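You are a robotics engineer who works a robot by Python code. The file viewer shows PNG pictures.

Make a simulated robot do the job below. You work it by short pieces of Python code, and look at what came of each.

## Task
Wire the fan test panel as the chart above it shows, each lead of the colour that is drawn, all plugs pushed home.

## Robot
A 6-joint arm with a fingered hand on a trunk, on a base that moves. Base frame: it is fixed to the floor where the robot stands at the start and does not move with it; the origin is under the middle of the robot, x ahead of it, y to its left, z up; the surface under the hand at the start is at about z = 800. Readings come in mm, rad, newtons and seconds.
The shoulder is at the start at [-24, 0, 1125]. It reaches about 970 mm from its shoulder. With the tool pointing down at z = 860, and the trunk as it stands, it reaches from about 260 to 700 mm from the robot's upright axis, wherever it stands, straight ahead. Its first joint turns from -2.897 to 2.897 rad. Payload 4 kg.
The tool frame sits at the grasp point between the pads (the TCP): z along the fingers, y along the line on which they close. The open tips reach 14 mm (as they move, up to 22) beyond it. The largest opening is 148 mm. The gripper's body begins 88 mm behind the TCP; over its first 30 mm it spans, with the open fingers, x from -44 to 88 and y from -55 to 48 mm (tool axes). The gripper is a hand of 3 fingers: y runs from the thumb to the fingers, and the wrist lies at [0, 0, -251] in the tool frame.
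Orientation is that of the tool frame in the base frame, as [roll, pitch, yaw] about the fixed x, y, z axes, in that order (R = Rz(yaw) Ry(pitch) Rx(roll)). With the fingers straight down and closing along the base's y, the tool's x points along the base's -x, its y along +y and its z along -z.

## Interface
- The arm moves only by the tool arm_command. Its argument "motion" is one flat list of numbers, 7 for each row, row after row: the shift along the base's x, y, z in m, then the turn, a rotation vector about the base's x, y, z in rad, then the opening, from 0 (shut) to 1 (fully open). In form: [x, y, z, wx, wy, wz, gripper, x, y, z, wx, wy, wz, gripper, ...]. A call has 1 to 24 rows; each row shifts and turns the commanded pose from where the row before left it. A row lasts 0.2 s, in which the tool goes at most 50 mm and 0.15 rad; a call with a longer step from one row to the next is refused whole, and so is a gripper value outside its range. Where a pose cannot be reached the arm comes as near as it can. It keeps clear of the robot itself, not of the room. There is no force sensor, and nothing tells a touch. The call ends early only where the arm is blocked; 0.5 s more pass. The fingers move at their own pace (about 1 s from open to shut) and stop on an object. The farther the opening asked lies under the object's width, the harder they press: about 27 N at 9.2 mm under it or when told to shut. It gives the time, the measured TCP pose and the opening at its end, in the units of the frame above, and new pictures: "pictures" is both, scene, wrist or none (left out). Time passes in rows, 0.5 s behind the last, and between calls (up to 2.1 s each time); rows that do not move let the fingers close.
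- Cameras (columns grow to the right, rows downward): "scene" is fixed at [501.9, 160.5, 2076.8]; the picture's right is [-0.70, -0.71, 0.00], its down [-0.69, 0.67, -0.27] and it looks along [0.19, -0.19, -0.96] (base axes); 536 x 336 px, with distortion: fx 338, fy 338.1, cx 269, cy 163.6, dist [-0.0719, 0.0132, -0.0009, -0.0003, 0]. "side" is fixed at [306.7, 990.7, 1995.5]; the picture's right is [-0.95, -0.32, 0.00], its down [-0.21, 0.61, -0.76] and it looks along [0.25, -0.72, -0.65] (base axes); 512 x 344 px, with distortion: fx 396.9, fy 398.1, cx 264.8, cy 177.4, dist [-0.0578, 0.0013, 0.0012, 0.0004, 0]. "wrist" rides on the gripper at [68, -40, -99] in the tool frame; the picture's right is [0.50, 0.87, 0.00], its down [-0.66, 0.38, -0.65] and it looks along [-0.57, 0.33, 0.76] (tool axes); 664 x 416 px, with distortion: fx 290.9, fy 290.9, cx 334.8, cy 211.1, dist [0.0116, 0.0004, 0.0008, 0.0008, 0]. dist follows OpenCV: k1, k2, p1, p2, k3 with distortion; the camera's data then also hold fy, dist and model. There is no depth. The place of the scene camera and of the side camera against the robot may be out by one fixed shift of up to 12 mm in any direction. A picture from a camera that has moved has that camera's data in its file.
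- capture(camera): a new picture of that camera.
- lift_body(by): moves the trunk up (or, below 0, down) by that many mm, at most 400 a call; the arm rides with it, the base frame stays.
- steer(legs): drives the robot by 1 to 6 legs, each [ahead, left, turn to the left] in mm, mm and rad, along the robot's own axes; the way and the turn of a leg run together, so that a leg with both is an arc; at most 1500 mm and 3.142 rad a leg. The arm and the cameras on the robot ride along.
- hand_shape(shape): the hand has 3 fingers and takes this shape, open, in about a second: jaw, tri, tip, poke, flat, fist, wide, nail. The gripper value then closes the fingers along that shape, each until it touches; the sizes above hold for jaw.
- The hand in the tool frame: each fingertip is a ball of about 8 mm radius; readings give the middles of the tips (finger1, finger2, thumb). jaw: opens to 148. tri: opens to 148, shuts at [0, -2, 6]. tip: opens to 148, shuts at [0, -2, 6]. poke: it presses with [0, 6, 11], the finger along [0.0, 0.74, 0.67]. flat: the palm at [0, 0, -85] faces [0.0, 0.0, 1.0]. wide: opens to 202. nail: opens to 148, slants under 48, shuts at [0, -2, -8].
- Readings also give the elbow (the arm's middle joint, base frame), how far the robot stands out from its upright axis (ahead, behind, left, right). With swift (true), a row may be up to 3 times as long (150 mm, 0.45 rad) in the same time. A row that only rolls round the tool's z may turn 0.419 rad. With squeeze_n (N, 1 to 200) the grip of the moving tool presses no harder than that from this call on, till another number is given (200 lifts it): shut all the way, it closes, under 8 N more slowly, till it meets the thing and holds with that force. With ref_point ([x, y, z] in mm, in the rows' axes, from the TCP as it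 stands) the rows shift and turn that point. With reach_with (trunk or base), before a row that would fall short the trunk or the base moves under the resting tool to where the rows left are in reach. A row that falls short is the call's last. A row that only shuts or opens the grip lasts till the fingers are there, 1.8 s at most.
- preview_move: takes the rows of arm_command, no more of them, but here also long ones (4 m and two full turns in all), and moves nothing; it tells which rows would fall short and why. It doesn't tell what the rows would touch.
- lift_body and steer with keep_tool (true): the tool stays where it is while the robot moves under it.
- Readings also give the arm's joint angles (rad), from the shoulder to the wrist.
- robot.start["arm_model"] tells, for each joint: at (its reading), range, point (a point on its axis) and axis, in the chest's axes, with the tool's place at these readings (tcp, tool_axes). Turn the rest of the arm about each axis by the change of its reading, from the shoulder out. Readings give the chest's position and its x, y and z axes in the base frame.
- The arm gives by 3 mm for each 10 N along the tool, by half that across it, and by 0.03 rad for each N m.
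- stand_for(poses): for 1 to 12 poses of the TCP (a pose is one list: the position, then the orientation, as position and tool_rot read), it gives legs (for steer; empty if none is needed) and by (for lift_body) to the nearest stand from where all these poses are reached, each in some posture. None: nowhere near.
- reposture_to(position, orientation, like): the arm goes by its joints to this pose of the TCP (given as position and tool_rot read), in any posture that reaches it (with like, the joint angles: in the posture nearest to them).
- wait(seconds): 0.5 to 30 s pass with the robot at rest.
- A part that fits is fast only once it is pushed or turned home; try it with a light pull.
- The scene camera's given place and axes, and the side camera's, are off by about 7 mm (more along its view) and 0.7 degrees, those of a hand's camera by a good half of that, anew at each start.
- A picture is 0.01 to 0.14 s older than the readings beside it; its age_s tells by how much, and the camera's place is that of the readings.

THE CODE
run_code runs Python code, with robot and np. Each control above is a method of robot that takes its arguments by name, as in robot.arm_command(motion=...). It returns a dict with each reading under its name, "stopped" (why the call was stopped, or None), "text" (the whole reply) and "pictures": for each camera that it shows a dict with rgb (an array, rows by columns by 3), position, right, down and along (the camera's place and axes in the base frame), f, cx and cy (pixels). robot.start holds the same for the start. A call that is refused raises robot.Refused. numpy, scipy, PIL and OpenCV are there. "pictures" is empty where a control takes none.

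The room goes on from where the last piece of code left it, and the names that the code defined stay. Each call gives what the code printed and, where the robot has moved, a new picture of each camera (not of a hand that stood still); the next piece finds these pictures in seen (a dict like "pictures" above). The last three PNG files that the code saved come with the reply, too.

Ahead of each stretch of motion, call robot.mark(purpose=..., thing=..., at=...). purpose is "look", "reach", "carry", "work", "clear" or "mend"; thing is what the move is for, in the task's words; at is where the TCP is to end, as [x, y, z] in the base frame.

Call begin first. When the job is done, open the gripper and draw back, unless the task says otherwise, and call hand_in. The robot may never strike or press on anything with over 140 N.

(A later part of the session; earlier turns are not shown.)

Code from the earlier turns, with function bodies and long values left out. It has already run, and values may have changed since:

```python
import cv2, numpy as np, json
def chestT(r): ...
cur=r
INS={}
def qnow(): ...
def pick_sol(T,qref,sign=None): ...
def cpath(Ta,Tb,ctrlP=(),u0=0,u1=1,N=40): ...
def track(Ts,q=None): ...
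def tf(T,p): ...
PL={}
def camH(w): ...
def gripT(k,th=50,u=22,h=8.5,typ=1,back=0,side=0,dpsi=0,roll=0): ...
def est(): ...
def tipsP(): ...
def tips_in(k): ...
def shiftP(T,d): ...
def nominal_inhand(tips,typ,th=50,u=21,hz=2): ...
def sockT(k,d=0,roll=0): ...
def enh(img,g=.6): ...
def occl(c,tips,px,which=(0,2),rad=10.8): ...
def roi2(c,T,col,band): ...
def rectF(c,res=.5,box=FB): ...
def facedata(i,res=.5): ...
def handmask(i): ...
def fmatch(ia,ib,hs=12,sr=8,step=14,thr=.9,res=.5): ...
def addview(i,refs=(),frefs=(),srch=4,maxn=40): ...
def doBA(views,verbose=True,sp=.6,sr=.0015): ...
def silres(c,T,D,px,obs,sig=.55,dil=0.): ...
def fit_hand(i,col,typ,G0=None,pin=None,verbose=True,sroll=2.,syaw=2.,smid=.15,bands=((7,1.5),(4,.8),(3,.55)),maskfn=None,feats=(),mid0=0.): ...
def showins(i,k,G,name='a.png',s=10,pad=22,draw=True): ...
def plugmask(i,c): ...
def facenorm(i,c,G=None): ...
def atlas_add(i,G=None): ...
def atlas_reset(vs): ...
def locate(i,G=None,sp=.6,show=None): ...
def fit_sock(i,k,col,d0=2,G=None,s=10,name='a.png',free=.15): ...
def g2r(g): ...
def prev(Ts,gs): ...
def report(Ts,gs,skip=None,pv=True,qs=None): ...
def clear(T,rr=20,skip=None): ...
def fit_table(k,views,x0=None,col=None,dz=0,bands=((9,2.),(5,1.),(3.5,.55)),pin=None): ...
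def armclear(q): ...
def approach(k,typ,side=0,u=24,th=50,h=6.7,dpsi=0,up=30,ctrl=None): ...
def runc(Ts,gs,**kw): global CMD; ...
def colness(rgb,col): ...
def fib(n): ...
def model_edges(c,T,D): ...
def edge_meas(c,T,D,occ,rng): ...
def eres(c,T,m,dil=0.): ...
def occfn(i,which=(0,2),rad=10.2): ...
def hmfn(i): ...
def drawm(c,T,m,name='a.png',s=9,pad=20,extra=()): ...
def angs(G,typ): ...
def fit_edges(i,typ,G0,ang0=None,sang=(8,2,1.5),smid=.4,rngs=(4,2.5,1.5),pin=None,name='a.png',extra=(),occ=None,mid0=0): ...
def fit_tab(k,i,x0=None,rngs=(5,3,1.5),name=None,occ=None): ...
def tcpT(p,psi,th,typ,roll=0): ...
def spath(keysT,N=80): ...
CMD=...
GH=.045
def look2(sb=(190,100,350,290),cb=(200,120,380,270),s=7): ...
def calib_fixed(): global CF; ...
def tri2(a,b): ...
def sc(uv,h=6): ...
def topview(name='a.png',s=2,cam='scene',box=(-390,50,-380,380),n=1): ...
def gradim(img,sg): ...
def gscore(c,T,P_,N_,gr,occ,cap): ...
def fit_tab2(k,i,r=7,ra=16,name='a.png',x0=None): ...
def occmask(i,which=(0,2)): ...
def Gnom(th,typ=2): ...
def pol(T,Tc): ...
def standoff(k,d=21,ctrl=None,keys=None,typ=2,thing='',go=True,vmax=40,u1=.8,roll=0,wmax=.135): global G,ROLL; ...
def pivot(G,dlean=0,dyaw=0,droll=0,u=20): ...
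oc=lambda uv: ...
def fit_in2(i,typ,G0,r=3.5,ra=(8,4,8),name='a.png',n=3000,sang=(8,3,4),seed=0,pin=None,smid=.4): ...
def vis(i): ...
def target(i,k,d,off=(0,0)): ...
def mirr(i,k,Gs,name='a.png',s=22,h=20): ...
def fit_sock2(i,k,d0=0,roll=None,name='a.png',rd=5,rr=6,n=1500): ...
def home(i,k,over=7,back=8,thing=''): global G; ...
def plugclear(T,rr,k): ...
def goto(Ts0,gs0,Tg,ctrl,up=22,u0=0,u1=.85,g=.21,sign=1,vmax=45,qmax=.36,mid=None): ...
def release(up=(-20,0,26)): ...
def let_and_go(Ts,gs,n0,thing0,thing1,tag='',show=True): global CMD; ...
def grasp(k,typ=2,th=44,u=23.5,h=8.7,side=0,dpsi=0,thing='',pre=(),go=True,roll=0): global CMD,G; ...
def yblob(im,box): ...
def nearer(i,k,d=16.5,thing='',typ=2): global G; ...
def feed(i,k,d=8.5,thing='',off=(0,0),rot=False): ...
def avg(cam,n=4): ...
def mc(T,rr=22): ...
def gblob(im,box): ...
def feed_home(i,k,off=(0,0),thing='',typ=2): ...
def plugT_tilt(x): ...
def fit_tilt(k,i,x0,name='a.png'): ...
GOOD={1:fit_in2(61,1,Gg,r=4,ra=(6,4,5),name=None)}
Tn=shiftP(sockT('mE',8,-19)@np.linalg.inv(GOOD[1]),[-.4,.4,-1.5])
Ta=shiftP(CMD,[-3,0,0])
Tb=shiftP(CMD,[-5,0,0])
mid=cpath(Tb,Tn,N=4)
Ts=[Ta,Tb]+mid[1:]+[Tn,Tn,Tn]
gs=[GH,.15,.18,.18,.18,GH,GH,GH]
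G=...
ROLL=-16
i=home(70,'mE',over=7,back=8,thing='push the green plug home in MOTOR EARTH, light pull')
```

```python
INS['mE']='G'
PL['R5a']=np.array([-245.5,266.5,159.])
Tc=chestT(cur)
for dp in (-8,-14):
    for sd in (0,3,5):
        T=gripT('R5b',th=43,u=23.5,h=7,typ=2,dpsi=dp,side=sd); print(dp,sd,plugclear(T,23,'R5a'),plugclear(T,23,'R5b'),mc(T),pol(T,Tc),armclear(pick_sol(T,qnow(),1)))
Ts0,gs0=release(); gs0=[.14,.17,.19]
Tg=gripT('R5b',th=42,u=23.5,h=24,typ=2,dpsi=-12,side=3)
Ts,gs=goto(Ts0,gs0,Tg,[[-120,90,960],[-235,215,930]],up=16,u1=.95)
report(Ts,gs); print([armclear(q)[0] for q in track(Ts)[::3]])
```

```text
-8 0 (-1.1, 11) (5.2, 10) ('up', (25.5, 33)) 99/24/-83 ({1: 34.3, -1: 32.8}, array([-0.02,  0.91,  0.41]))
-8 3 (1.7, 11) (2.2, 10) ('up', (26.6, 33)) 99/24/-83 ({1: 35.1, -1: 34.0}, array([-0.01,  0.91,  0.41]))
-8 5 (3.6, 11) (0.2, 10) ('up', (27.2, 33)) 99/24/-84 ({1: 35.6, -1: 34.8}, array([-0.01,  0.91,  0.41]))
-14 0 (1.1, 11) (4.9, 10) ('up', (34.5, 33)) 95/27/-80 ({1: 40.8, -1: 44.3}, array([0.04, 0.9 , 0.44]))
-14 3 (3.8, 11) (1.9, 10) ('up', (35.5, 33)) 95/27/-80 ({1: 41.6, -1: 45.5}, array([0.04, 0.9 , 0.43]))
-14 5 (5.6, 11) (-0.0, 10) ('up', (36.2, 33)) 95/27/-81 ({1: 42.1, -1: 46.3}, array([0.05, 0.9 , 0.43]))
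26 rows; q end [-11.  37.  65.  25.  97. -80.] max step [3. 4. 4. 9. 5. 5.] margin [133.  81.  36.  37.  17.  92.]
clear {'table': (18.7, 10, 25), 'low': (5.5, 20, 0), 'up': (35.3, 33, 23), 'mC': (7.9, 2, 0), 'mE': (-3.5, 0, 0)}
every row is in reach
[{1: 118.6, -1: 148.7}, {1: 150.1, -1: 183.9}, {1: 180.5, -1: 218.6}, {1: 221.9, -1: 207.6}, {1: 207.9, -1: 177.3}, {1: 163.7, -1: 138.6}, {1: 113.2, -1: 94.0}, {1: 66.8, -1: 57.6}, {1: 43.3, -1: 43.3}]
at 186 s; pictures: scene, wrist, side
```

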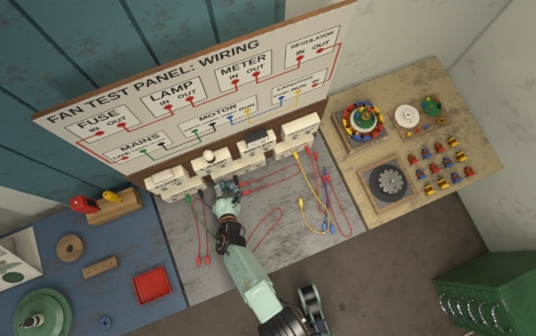

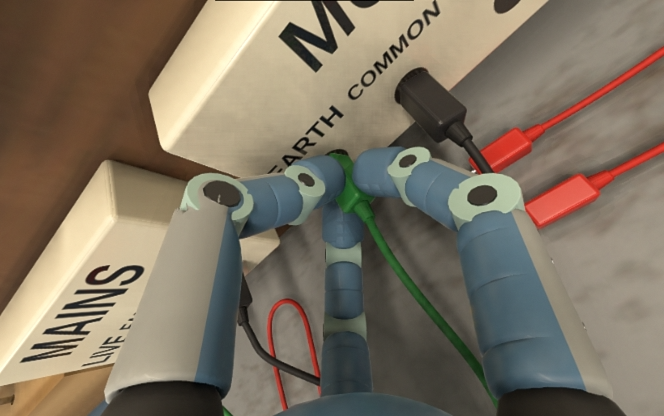

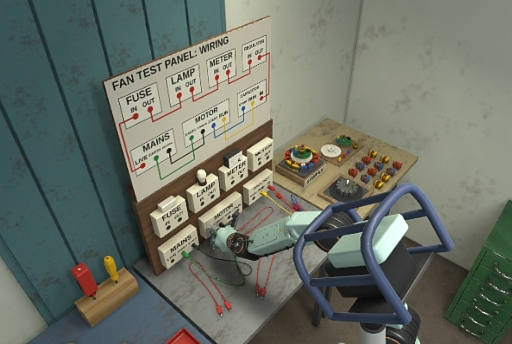

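```python
r=let_and_go(Ts,gs,3,'green plug in MOTOR EARTH','red lead, plug for MAINS LIVE','over R5b')
if r:
    j,i=r; locate(j); fit_sock2(j,'mE',name='b.png',rd=1); fit_tab2('R5a',i,r=6,ra=12,name='c.png'); fit_tab2('R5b',i,r=6,ra=12); print(tips_in('R5b'))
```

```text
after letting go {'table': (17.6, 10, 23), 'low': (26.6, 20, 0), 'up': (35.3, 33, 21), 'mC': (29.0, 0, 0), 'mE': (16.0, 10, 0)}
26 rows; q end [-11.  37.  65.  25.  97. -80.] max step [3. 4. 4. 9. 5. 5.] margin [133.  81.  36.  37.  17.  92.]
clear {'table': (18.7, 10, 25), 'low': (5.5, 20, 0), 'up': (35.3, 33, 23), 'mC': (7.9, 2, 0), 'mE': (-3.5, 0, 0)}
every row is in reach
view 72 t 187.8 TCP_P [-49.3  81.3 898. ] err [ 0.8 -0.6 -1.5] [-0.18  0.12 -0.2 ] q [ -14.   14.  109. -122.   27.  -67.] w 26.5 [[18.6, 11.6, 5.6], [-19.2, 10.6, 5.4], [-0.2, -20.8, 6.0]]
view 73 t 192.8 TCP_P [-239.   223.1  836.9] err [-1.  -1.7  0.2] [0.12 0.13 0.2 ] q [-11.  37.  65.  25.  97. -81.] w 30.2 [[20.8, 12.6, 4.7], [-20.3, 11.6, 6.3], [-0.1, -23.0, 5.8]]
locate: nudge [ 0.22 -0.75  1.25] pts 1682 rms 0.135
plug in mE gap 0.07 off -0.19 -0.14 roll -19.5 pitch 0.7 yaw 0.4 n 43 rms 0.61
overlay origin [313 101] scale 9
score 0.52 [-245.9  267.5  159. ]
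R5a [-246.1  267.8  156.4] n 44 rms 0.54
overlay origin [300 135] scale 7
score 0.59 [-257.5  236.2  164.1]
R5b [-256.1  236.   160.6] n 52 rms 0.60
overlay origin [262 101] scale 7
[[  0.2   1.5  49.5]
 [-29.1 -12.3  24.1]
 [-20.8  26.9  24.5]]
at 193 s; pictures: scene, wrist, side, b.png, c.png, a.png
```

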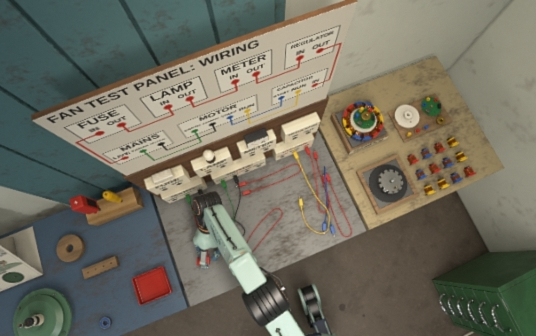

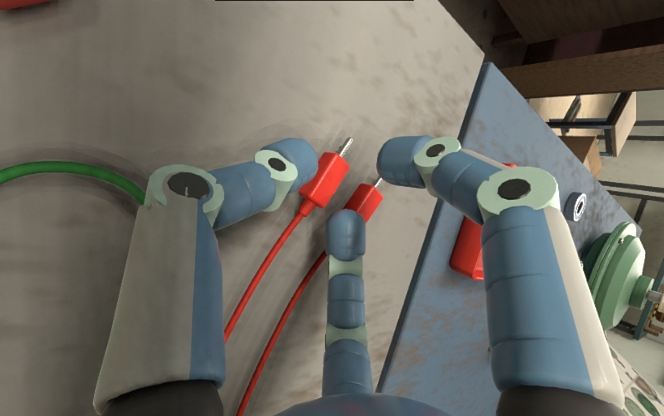

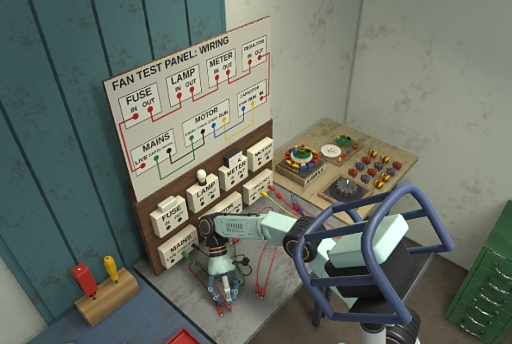

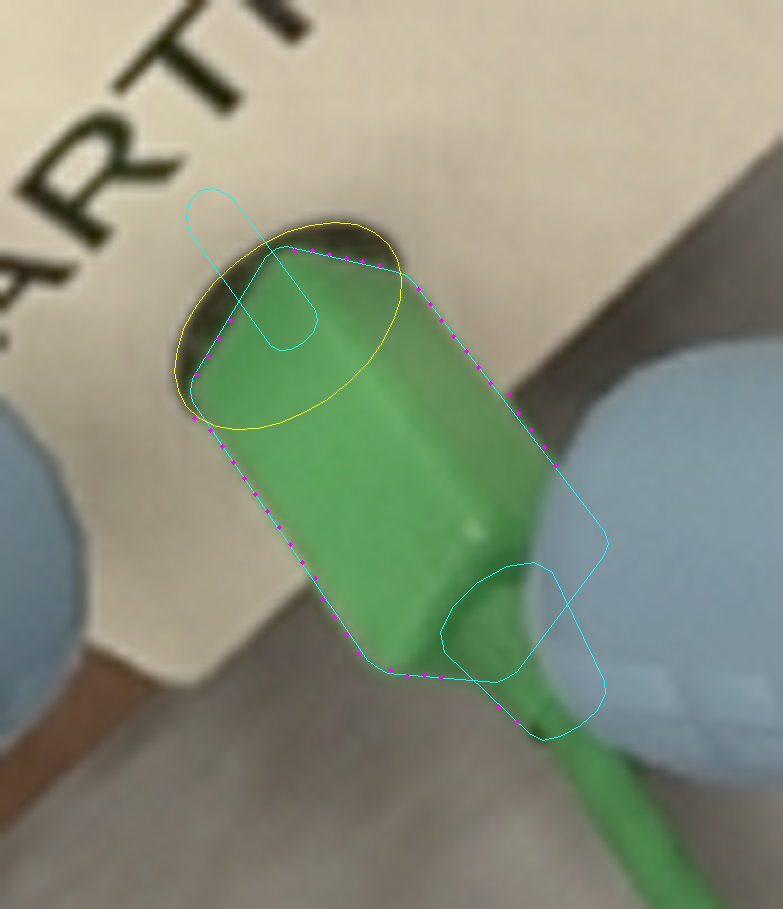

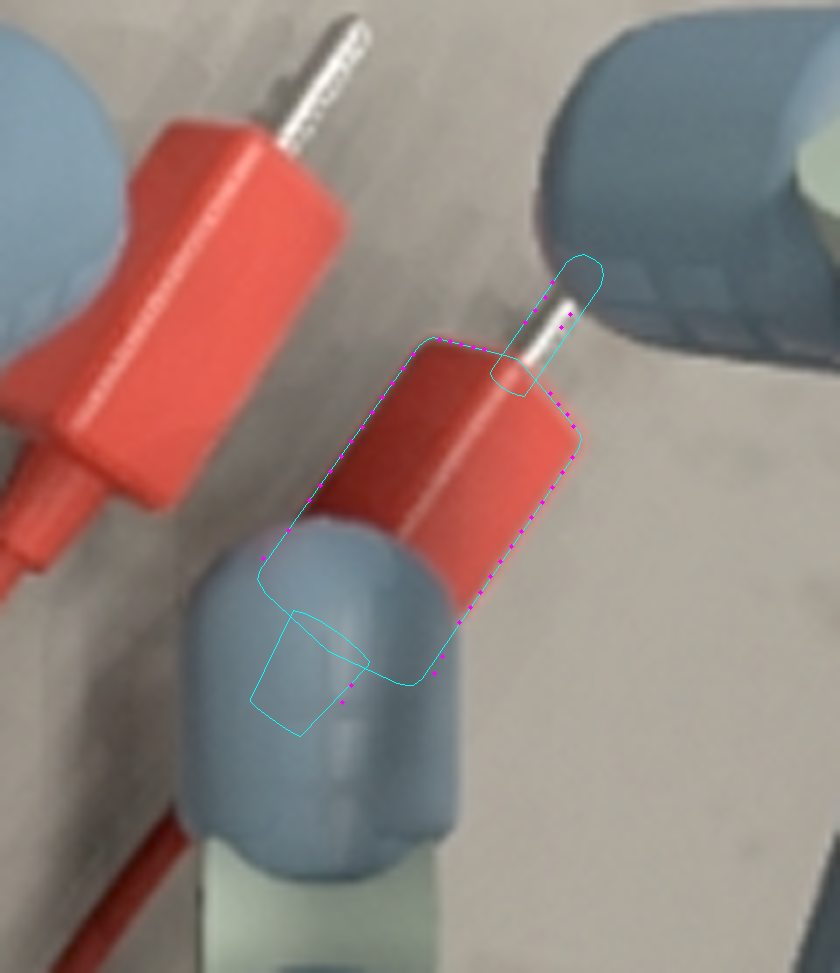

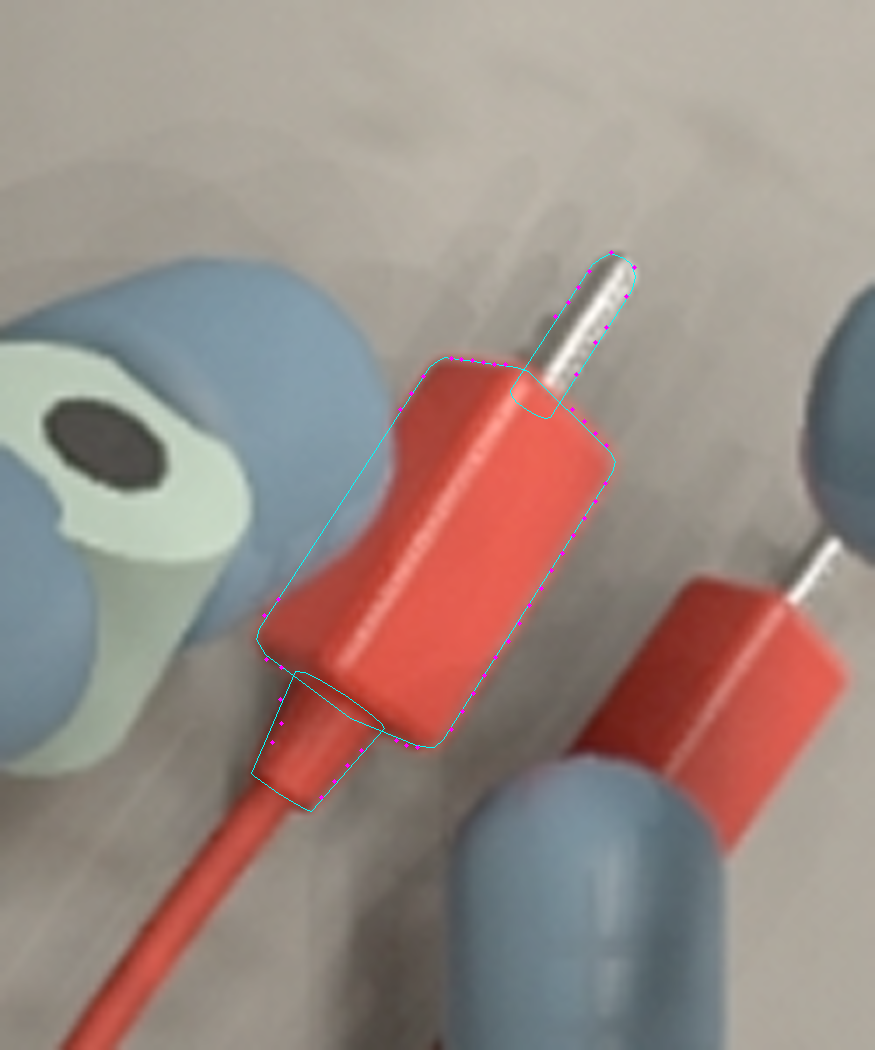

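```python
for sd in (2,3,4):
    T=gripT('R5b',th=43,u=24,h=7,typ=2,dpsi=-12,side=sd); print(sd,plugclear(T,23,'R5a'),plugclear(T,23,'R5b'))
i=grasp('R5b',typ=2,th=43,u=24,h=8.7,side=3.5,dpsi=-12,thing='red lead, plug for MAINS LIVE',pre=[gripT('R5b',th=43,u=24,h=19,typ=2,dpsi=-12,side=3.5)])
```

```text
2 (-0.6, 11) (3.1, 10)
3 (0.2, 11) (2.1, 10)
4 (1.1, 11) (1.1, 10)
6 rows; q end [-11.  40.  64.  26.  96. -81.] max step [0. 1. 1. 0. 1. 1.] margin [153.  78.  62. 138.  18.  91.]
clear {'table': (0.4, 10, 3), 'up': (31.7, 33, 0)}
every row is in reach
view 74 t 194.4 TCP_P [-237.7  227.5  817.9] err [-0.6 -1.   1.5] [ 0.26  0.51 -0.03] q [-11.  40.  64.  26.  97. -81.] w 15.8 [[3.0, 1.4, -2.0], [-11.1, 9.0, 5.2], [-0.1, -11.7, 4.0]]
[[-19.2   1.9  21.3]
 [-23.2 -11.2  10.2]
 [-19.6  12.   10.6]]
score 0.54 [ 44.7   0.1 -11. ]
in hand: lean,roll,yaw [46.   1.8 -9.1] tips in plug [[-21.1, 1.4, 14.9], [-23.9, -11.6, 3.4], [-21.6, 11.7, 4.4]] pin tip [16.54  4.9  33.51] n 33 rms 0.65
overlay origin [291 112] scale 9
at 194 s; pictures: scene, wrist, side, a.png
```

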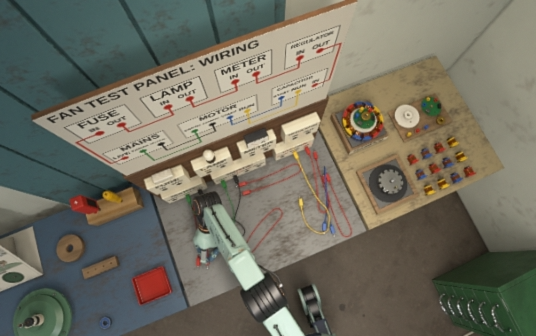

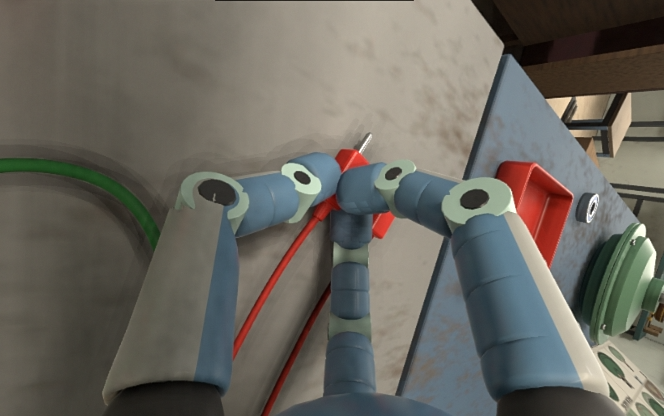

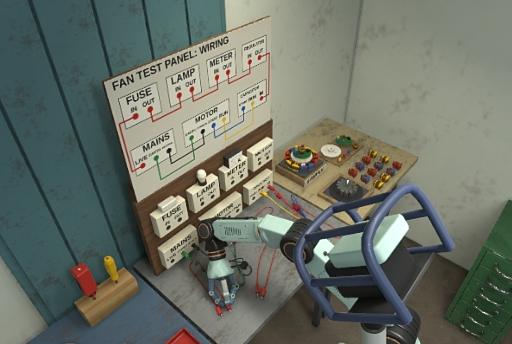

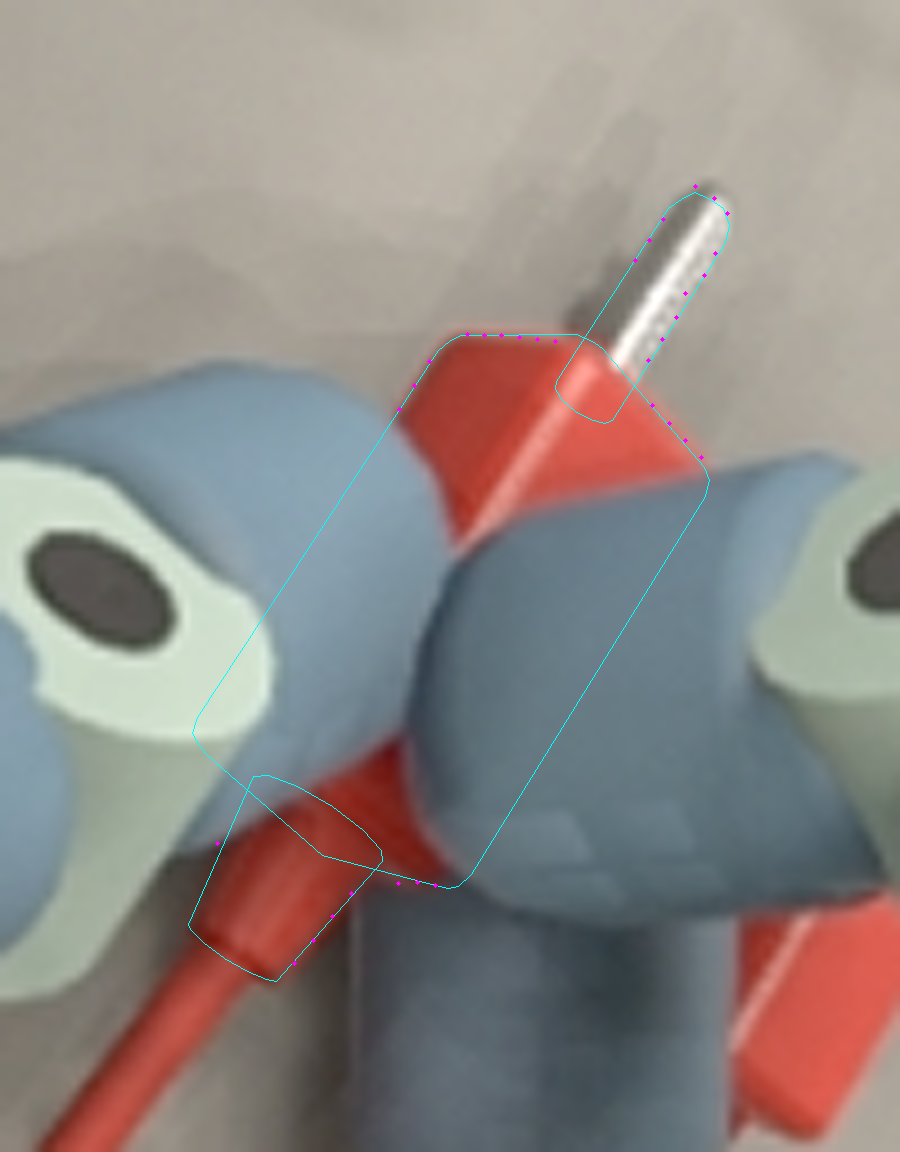

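```python
G=pivot(G,9,-3,u=23)
keys=[shiftP(CMD,[-4,4,45]),tcpT([-240,262,945],105,38,2),tcpT([-195,290,975],50,36,2),tcpT([-125,285,945],8,44,2,-10),tcpT([-80,268,895],-5,52,2,-15)]
i=standoff('live',d=22,keys=keys,typ=2,thing='red lead to MAINS LIVE',roll=-16,vmax=40,go=False)
```

```text
at home {'table': (56.9, 22), 'low': (4.6, 0), 'up': (59.9, 4), 'board': (40.6, 0), 'right': (615.7, 14), 'cI': (473.1, 14), 'mC': (188.4, 14), 'cR': (425.3, 14), 'neut': (56.9, 13), 'earth': (12.3, 12), 'mE': (141.3, 14)} 42/-86/152
26 rows; q end [-34.  28.  89. -89.  43. 156.] max step [ 3.  5.  4. 14.  6. 17.] margin [127.  80.  48.  74.  16.  14.]
clear {'table': (24.1, 10, 0), 'low': (26.6, 0, 25), 'up': (33.2, 33, 0), 'earth': (23.6, 11, 25)}
every row is in reach
at 194 s; pictures: scene, wrist, side
```

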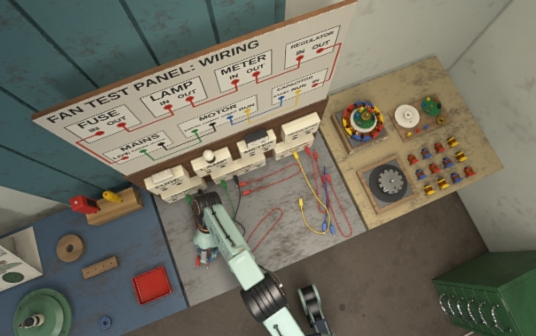

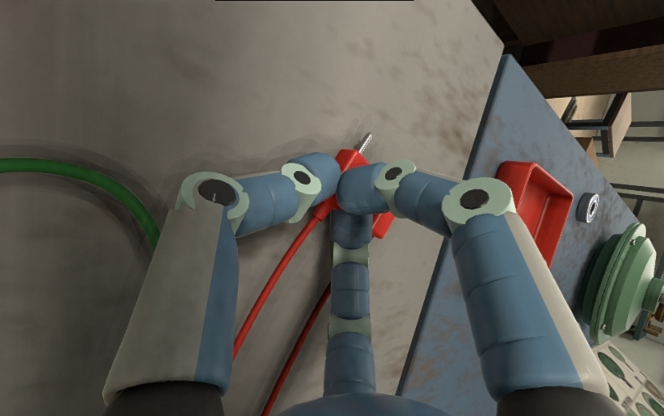

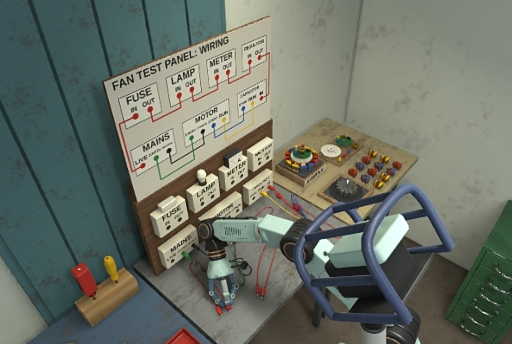

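```python
i=standoff('live',d=22,keys=keys,typ=2,thing='red lead to MAINS LIVE',roll=-16,vmax=40,wmax=.148); topview('c.png')
```

```text
at home {'table': (56.9, 22), 'low': (4.6, 0), 'up': (59.9, 4), 'board': (40.6, 0), 'right': (615.7, 14), 'cI': (473.1, 14), 'mC': (188.4, 14), 'cR': (425.3, 14), 'neut': (56.9, 13), 'earth': (12.3, 12), 'mE': (141.3, 14)} 42/-86/152
25 rows; q end [-34.  28.  89. -89.  43. 156.] max step [ 3.  6.  5. 13.  6. 17.] margin [127.  80.  48.  74.  16.  14.]
clear {'table': (23.8, 10, 0), 'low': (26.6, 0, 24), 'up': (33.1, 33, 0), 'earth': (23.6, 11, 24)}
every row is in reach
view 75 t 200.4 TCP_P [-46.4 260.  879.1] err [-0.5 -2.5  0.6] [-0.26 -0.18  0.08] q [-34.  27.  89. -89.  43. 157.] w 16.3 [[1.8, 0.8, -0.9], [-9.6, 7.8, 3.9], [-0.1, -11.7, 4.0]]
score 0.54 [55.7  4.6 -5.4]
in hand: lean,roll,yaw [56.7  5.2 -4.9] tips in plug [[-22.2, 0.3, 14.2], [-22.6, -10.7, 5.2], [-21.6, 11.0, 5.9]] pin tip [ 9.27  3.44 37.2 ] n 33 rms 0.72
overlay origin [288 119] scale 9
locate: nudge [ 0.65  1.4  -0.59] pts 1256 rms 0.071
overlay origin [286  90] scale 10
plug face vs socket [-23.56  -1.34  -1.66] pin tip [-9.57 -1.63 -2.03] roll,pitch,yaw [-18.1   1.5  -1.2]
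at 200 s; pictures: scene, wrist, side, b.png, a.png, c.png
```

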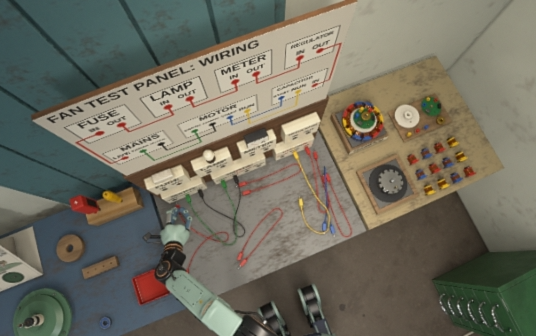

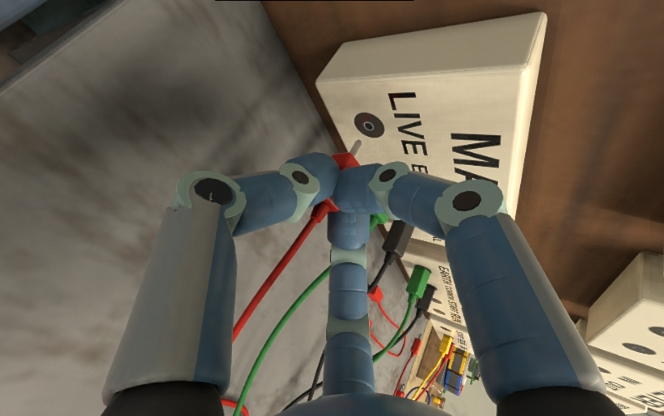

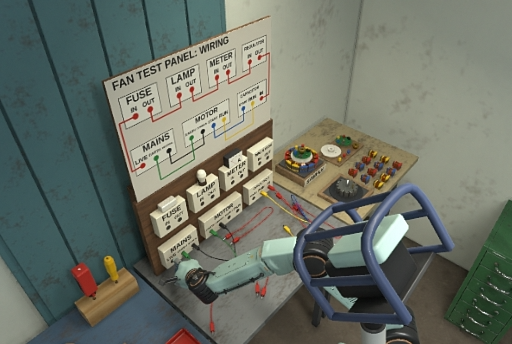

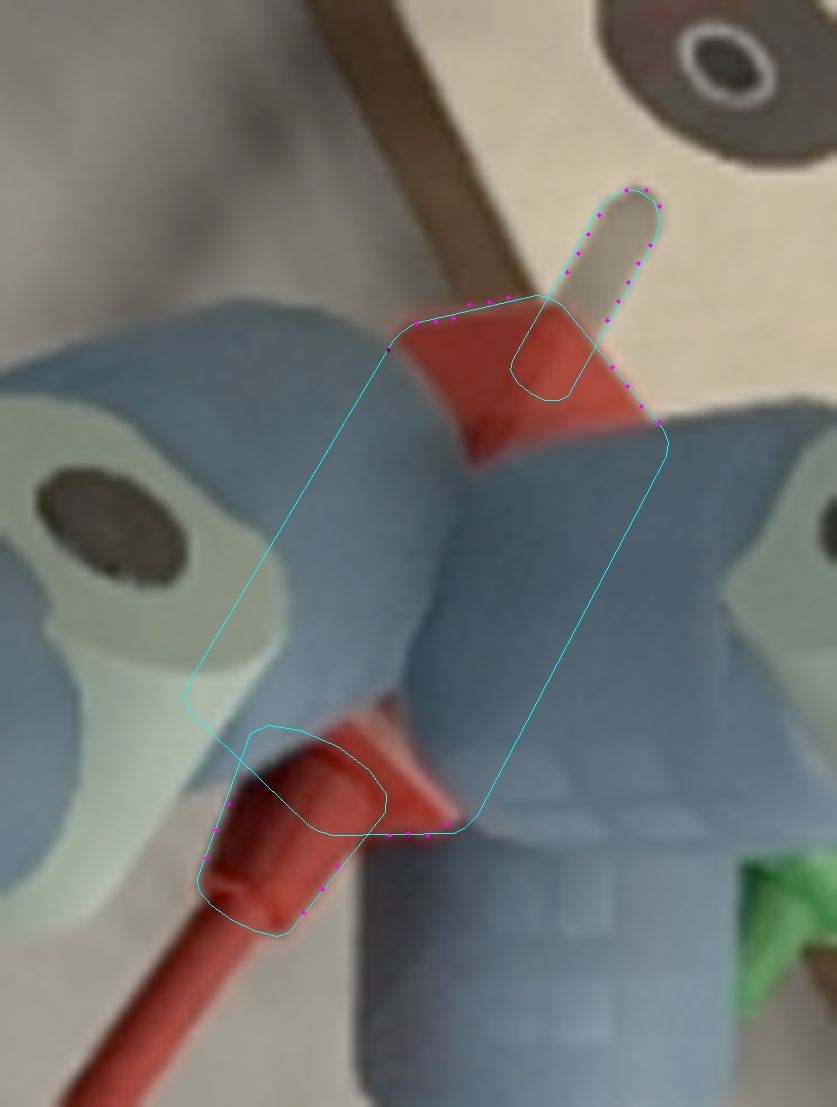

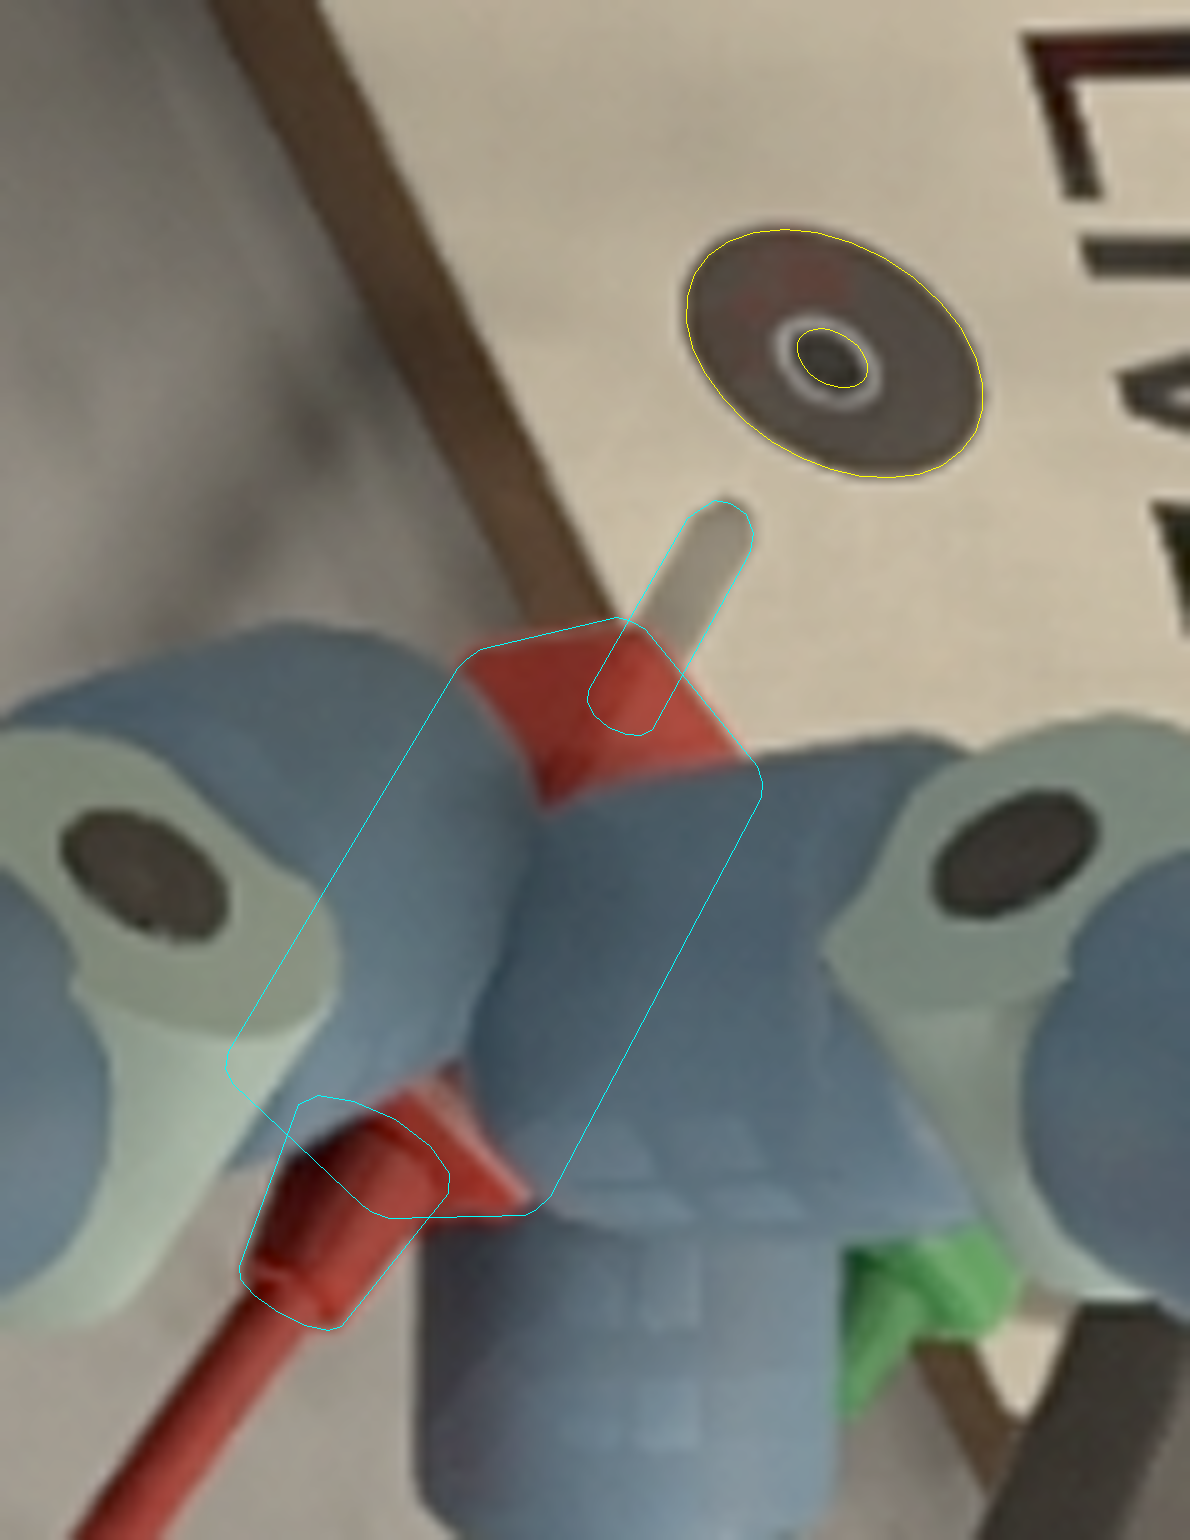

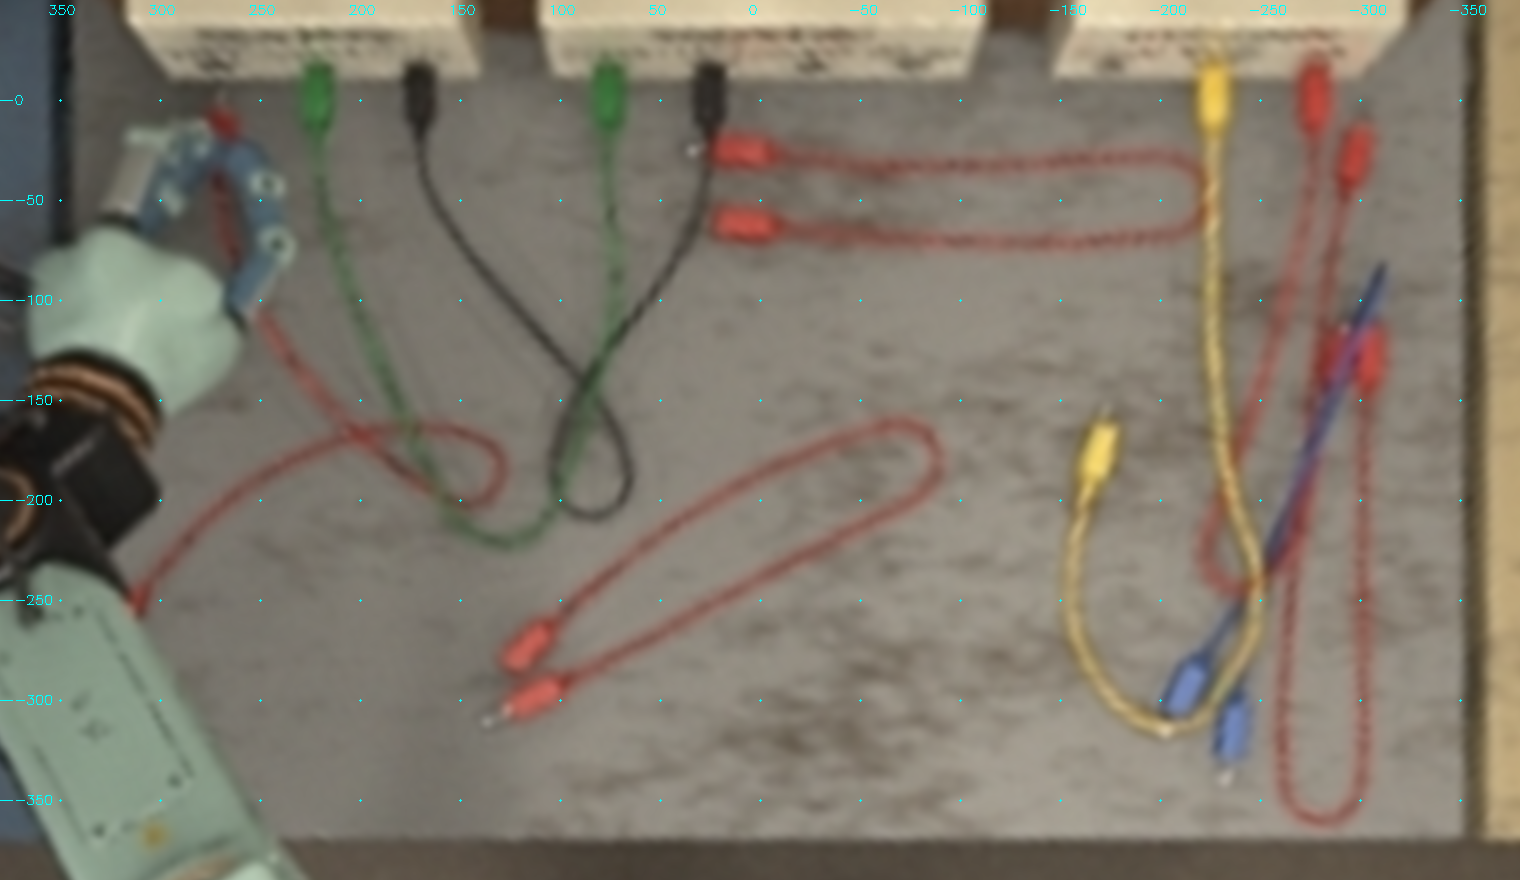

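```python
def near2(i,k,thing,typ=2):
    G0_=G.copy(); j=nearer(i,k,thing=thing,typ=typ)
    if j is not None:
        E=np.linalg.inv(sockT(k))@vis(j)@G0_; print('with the earlier fit',np.round(tf(E,[14,0,0]),2))
    return j
i=near2(75,'live','red lead to MAINS LIVE')
```

```text
2 rows; q end [-33.  27.  90. -92.  41. 160.] max step [0. 0. 0. 2. 1. 2.] margin [131.  90.  57.  72.  73.  12.]
clear {'low': (20.3, 0, 1), 'earth': (20.0, 12, 1)}
every row is in reach
view 76 t 201.3 TCP_P [-38.5 261.7 879.4] err [ 0.7 -1.3 -0.3] [-0.14 -0.43  0.29] q [-33.  27.  90. -94.  40. 162.] w 16.2 [[1.8, 0.8, -0.9], [-9.6, 7.8, 3.9], [-0.1, -11.7, 4.0]]
locate: nudge [ 0.54  0.72 -0.28] pts 829 rms 0.080
score 0.50 [57.   5.7 -4.6]
in hand: lean,roll,yaw [56.9  1.9 -4.8] tips in plug [[-22.1, 1.1, 14.1], [-22.6, -10.4, 5.7], [-21.5, 11.3, 5.1]] pin tip [ 9.33  3.45 37.07] n 28 rms 0.56
overlay origin [293 113] scale 9
plug face vs socket [-15.38   0.68  -0.39] pin tip [-1.38  0.74 -0.31] roll,pitch,yaw [-12.6  -0.3   0.2]
with the earlier fit [-1.3   0.69 -0.42]
at 201 s; pictures: scene, wrist, side, a.png, b.png
```

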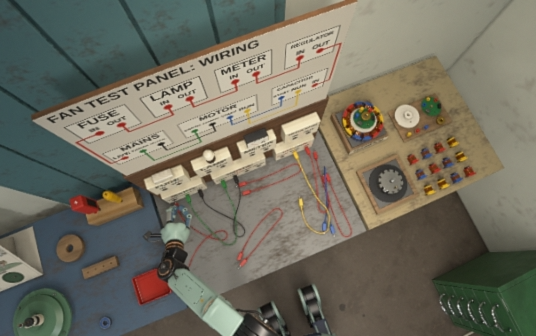

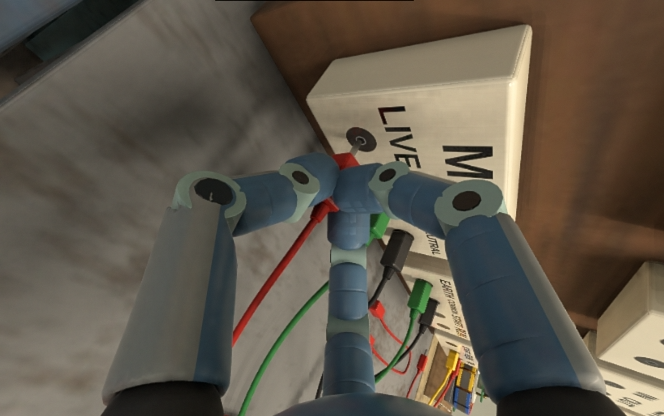

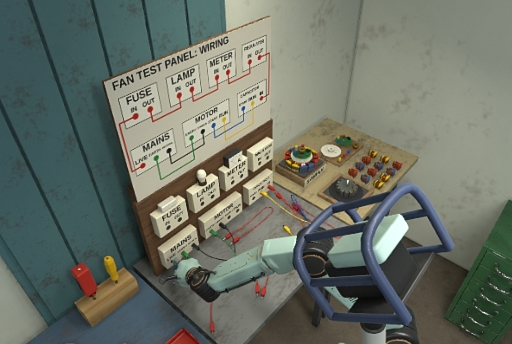

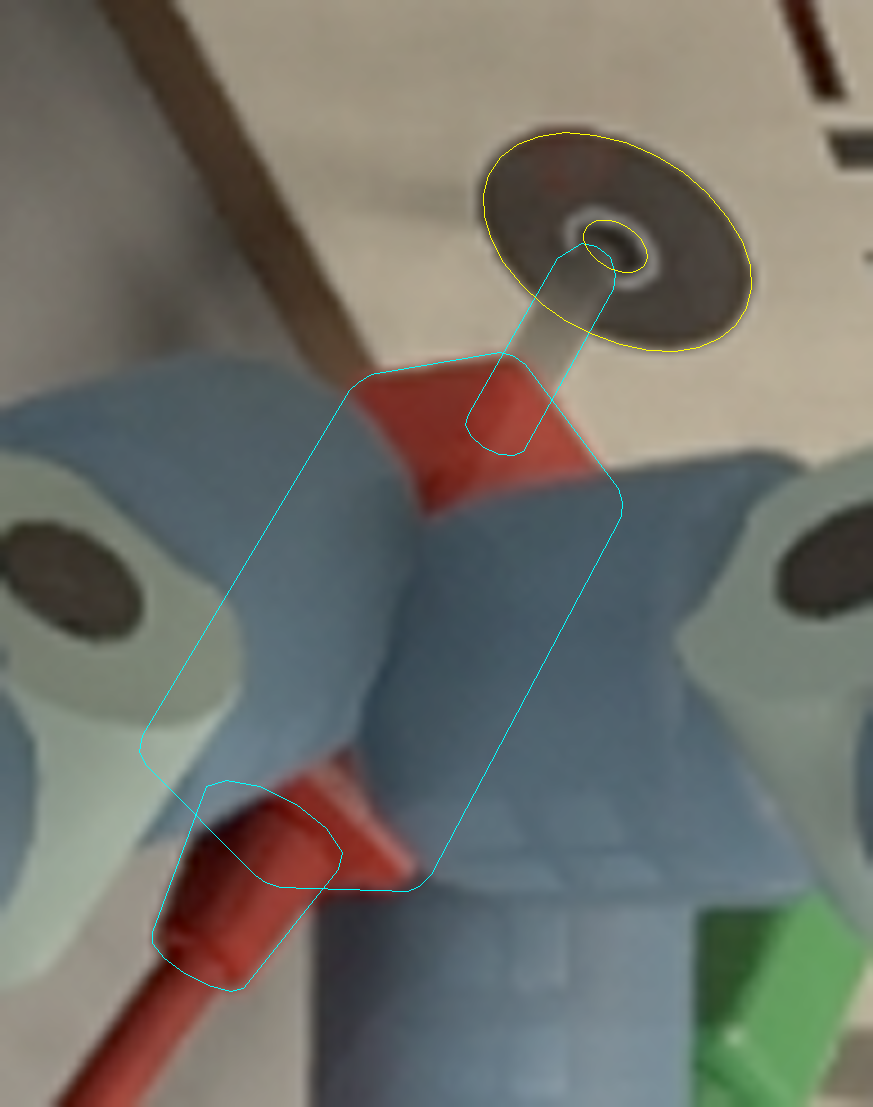

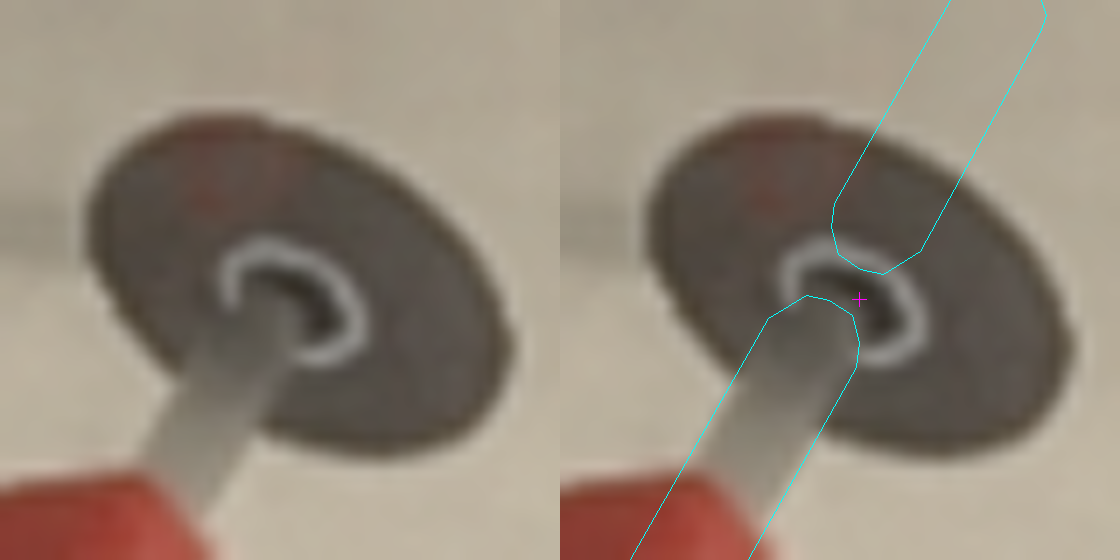

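```python
i=feed_home(76,'live',thing='red lead into MAINS LIVE',off=(.15,-.1))
```

```text
4 rows; q end [-32.  28.  88. -92.  40. 159.] max step [0. 0. 1. 1. 0. 1.] margin [131.  90.  57.  72.  74.  12.]
clear {'low': (13.4, 0, 3), 'earth': (15.2, 12, 3)}
every row is in reach
view 77 t 202.6 TCP_P [-32.2 261.1 880.9] err [ 0.1 -1.3  1. ] [-0.09 -0.34  0.16] q [-32.  28.  89. -93.  40. 160.] w 16.5 [[1.5, 0.5, -0.4], [-9.6, 7.8, 3.9], [-0.2, -12.0, 2.7]]
locate: nudge [ 0.08  1.12 -1.05] pts 652 rms 0.085
overlay origin [293 121] scale 9
plug face vs socket [-9.57  0.45  0.33] pin tip [4.43 0.47 0.38] roll,pitch,yaw [-12.5  -0.2   0.1]
score 0.44 [61.8  1.7 -3.6]
in hand: lean,roll,yaw [62.9 -2.  -1.7] tips in plug [[-21.9, 1.1, 11.7], [-21.1, -11.1, 4.8], [-22.4, 10.8, 3.1]] pin tip [ 6.87  3.09 36.89] n 23 rms 0.81
lag -1.0 face now [-11.    0.3  -0.1]
7 rows; q end [-32.  29.  87. -91.  40. 158.] max step [0. 1. 2. 2. 0. 2.] margin [132.  88.  60.  73.  75.  14.]
clear {'low': (-2.4, 0, 2), 'board': (33.6, 0, 2), 'earth': (10.3, 13, 2)}
every row is in reach
view 78 t 204.6 TCP_P [-23.6 260.8 879.7] err [ 1.4 -1.6 -0.2] [-0.14 -0.41  0.25] q [-32.  29.  87. -92.  40. 159.] w 16.2 [[1.7, 0.7, 0.7], [-9.6, 7.8, 3.9], [-0.5, -12.0, 3.2]]
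locate: nudge [ 0.9   1.19 -0.18] pts 979 rms 0.134
by the hand [-0.1  0.3  0. ]
plug in live gap -0.05 off 0.09 -0.06 roll -11.5 pitch -0.5 yaw -0.1 n 17 rms 0.57
overlay origin [287 119] scale 9
at 205 s; pictures: scene, wrist, side, a.png
```

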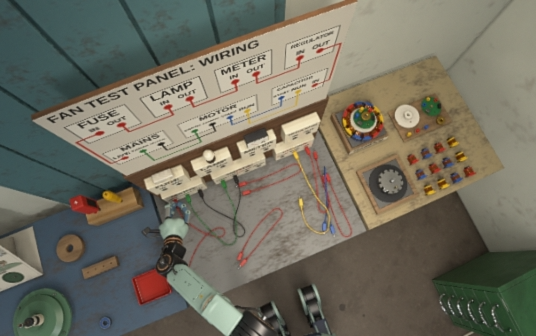

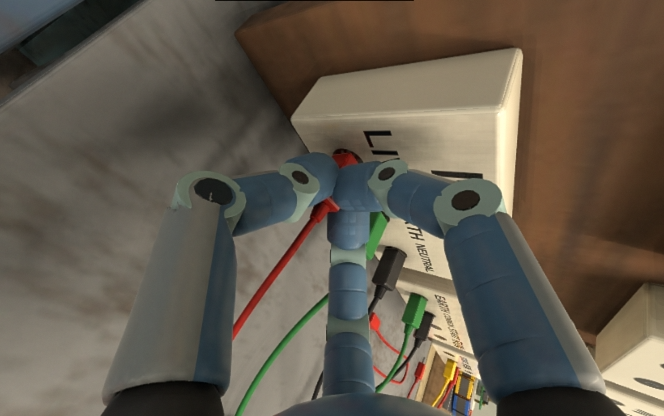

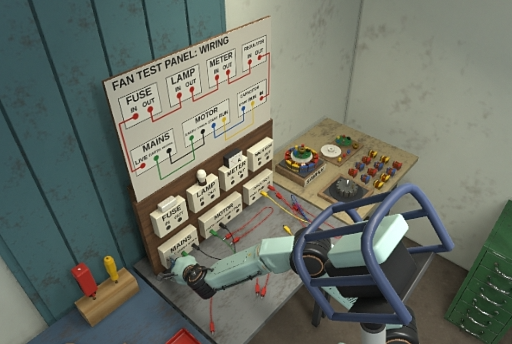

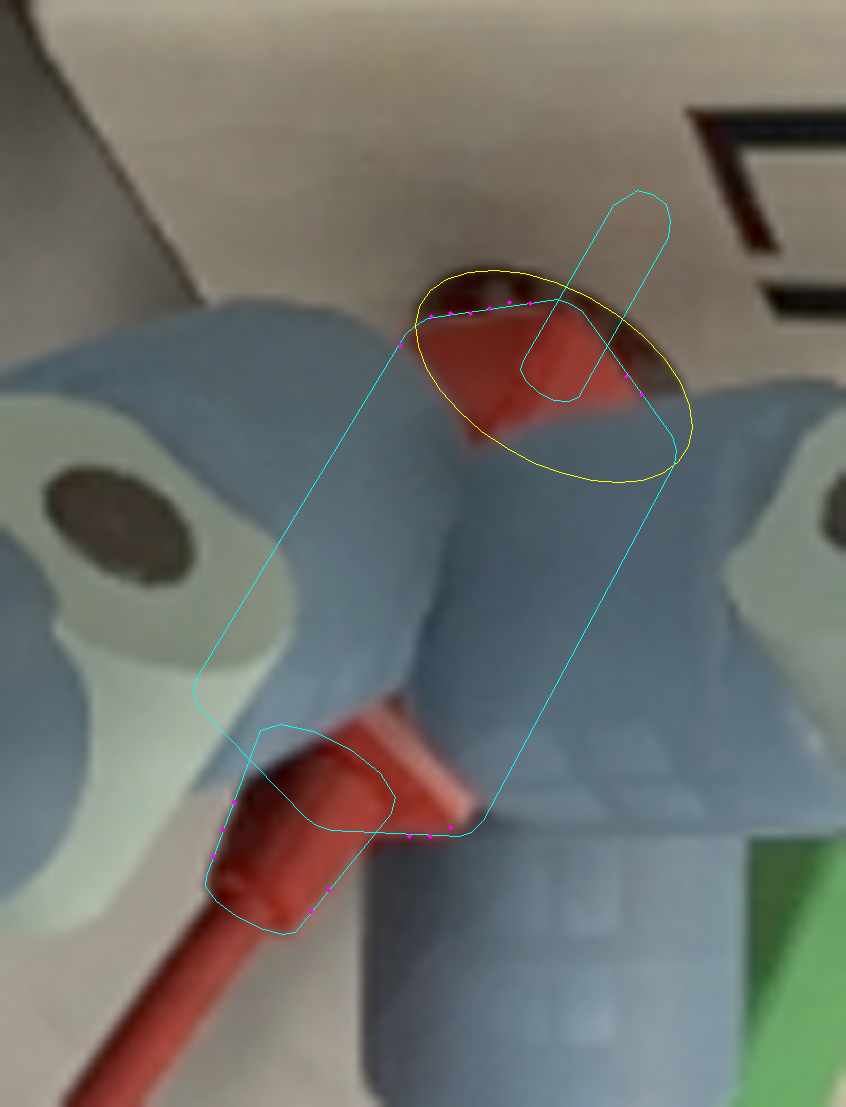

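```python
INS['live']='R'
topview('a.png',s=5,cam='side',box=(-350,-150,230,380),n=2); topview('b.png',s=5,cam='scene',box=(-350,-150,230,380),n=2)
```

```text
at 205 s; pictures: a.png, b.png
```

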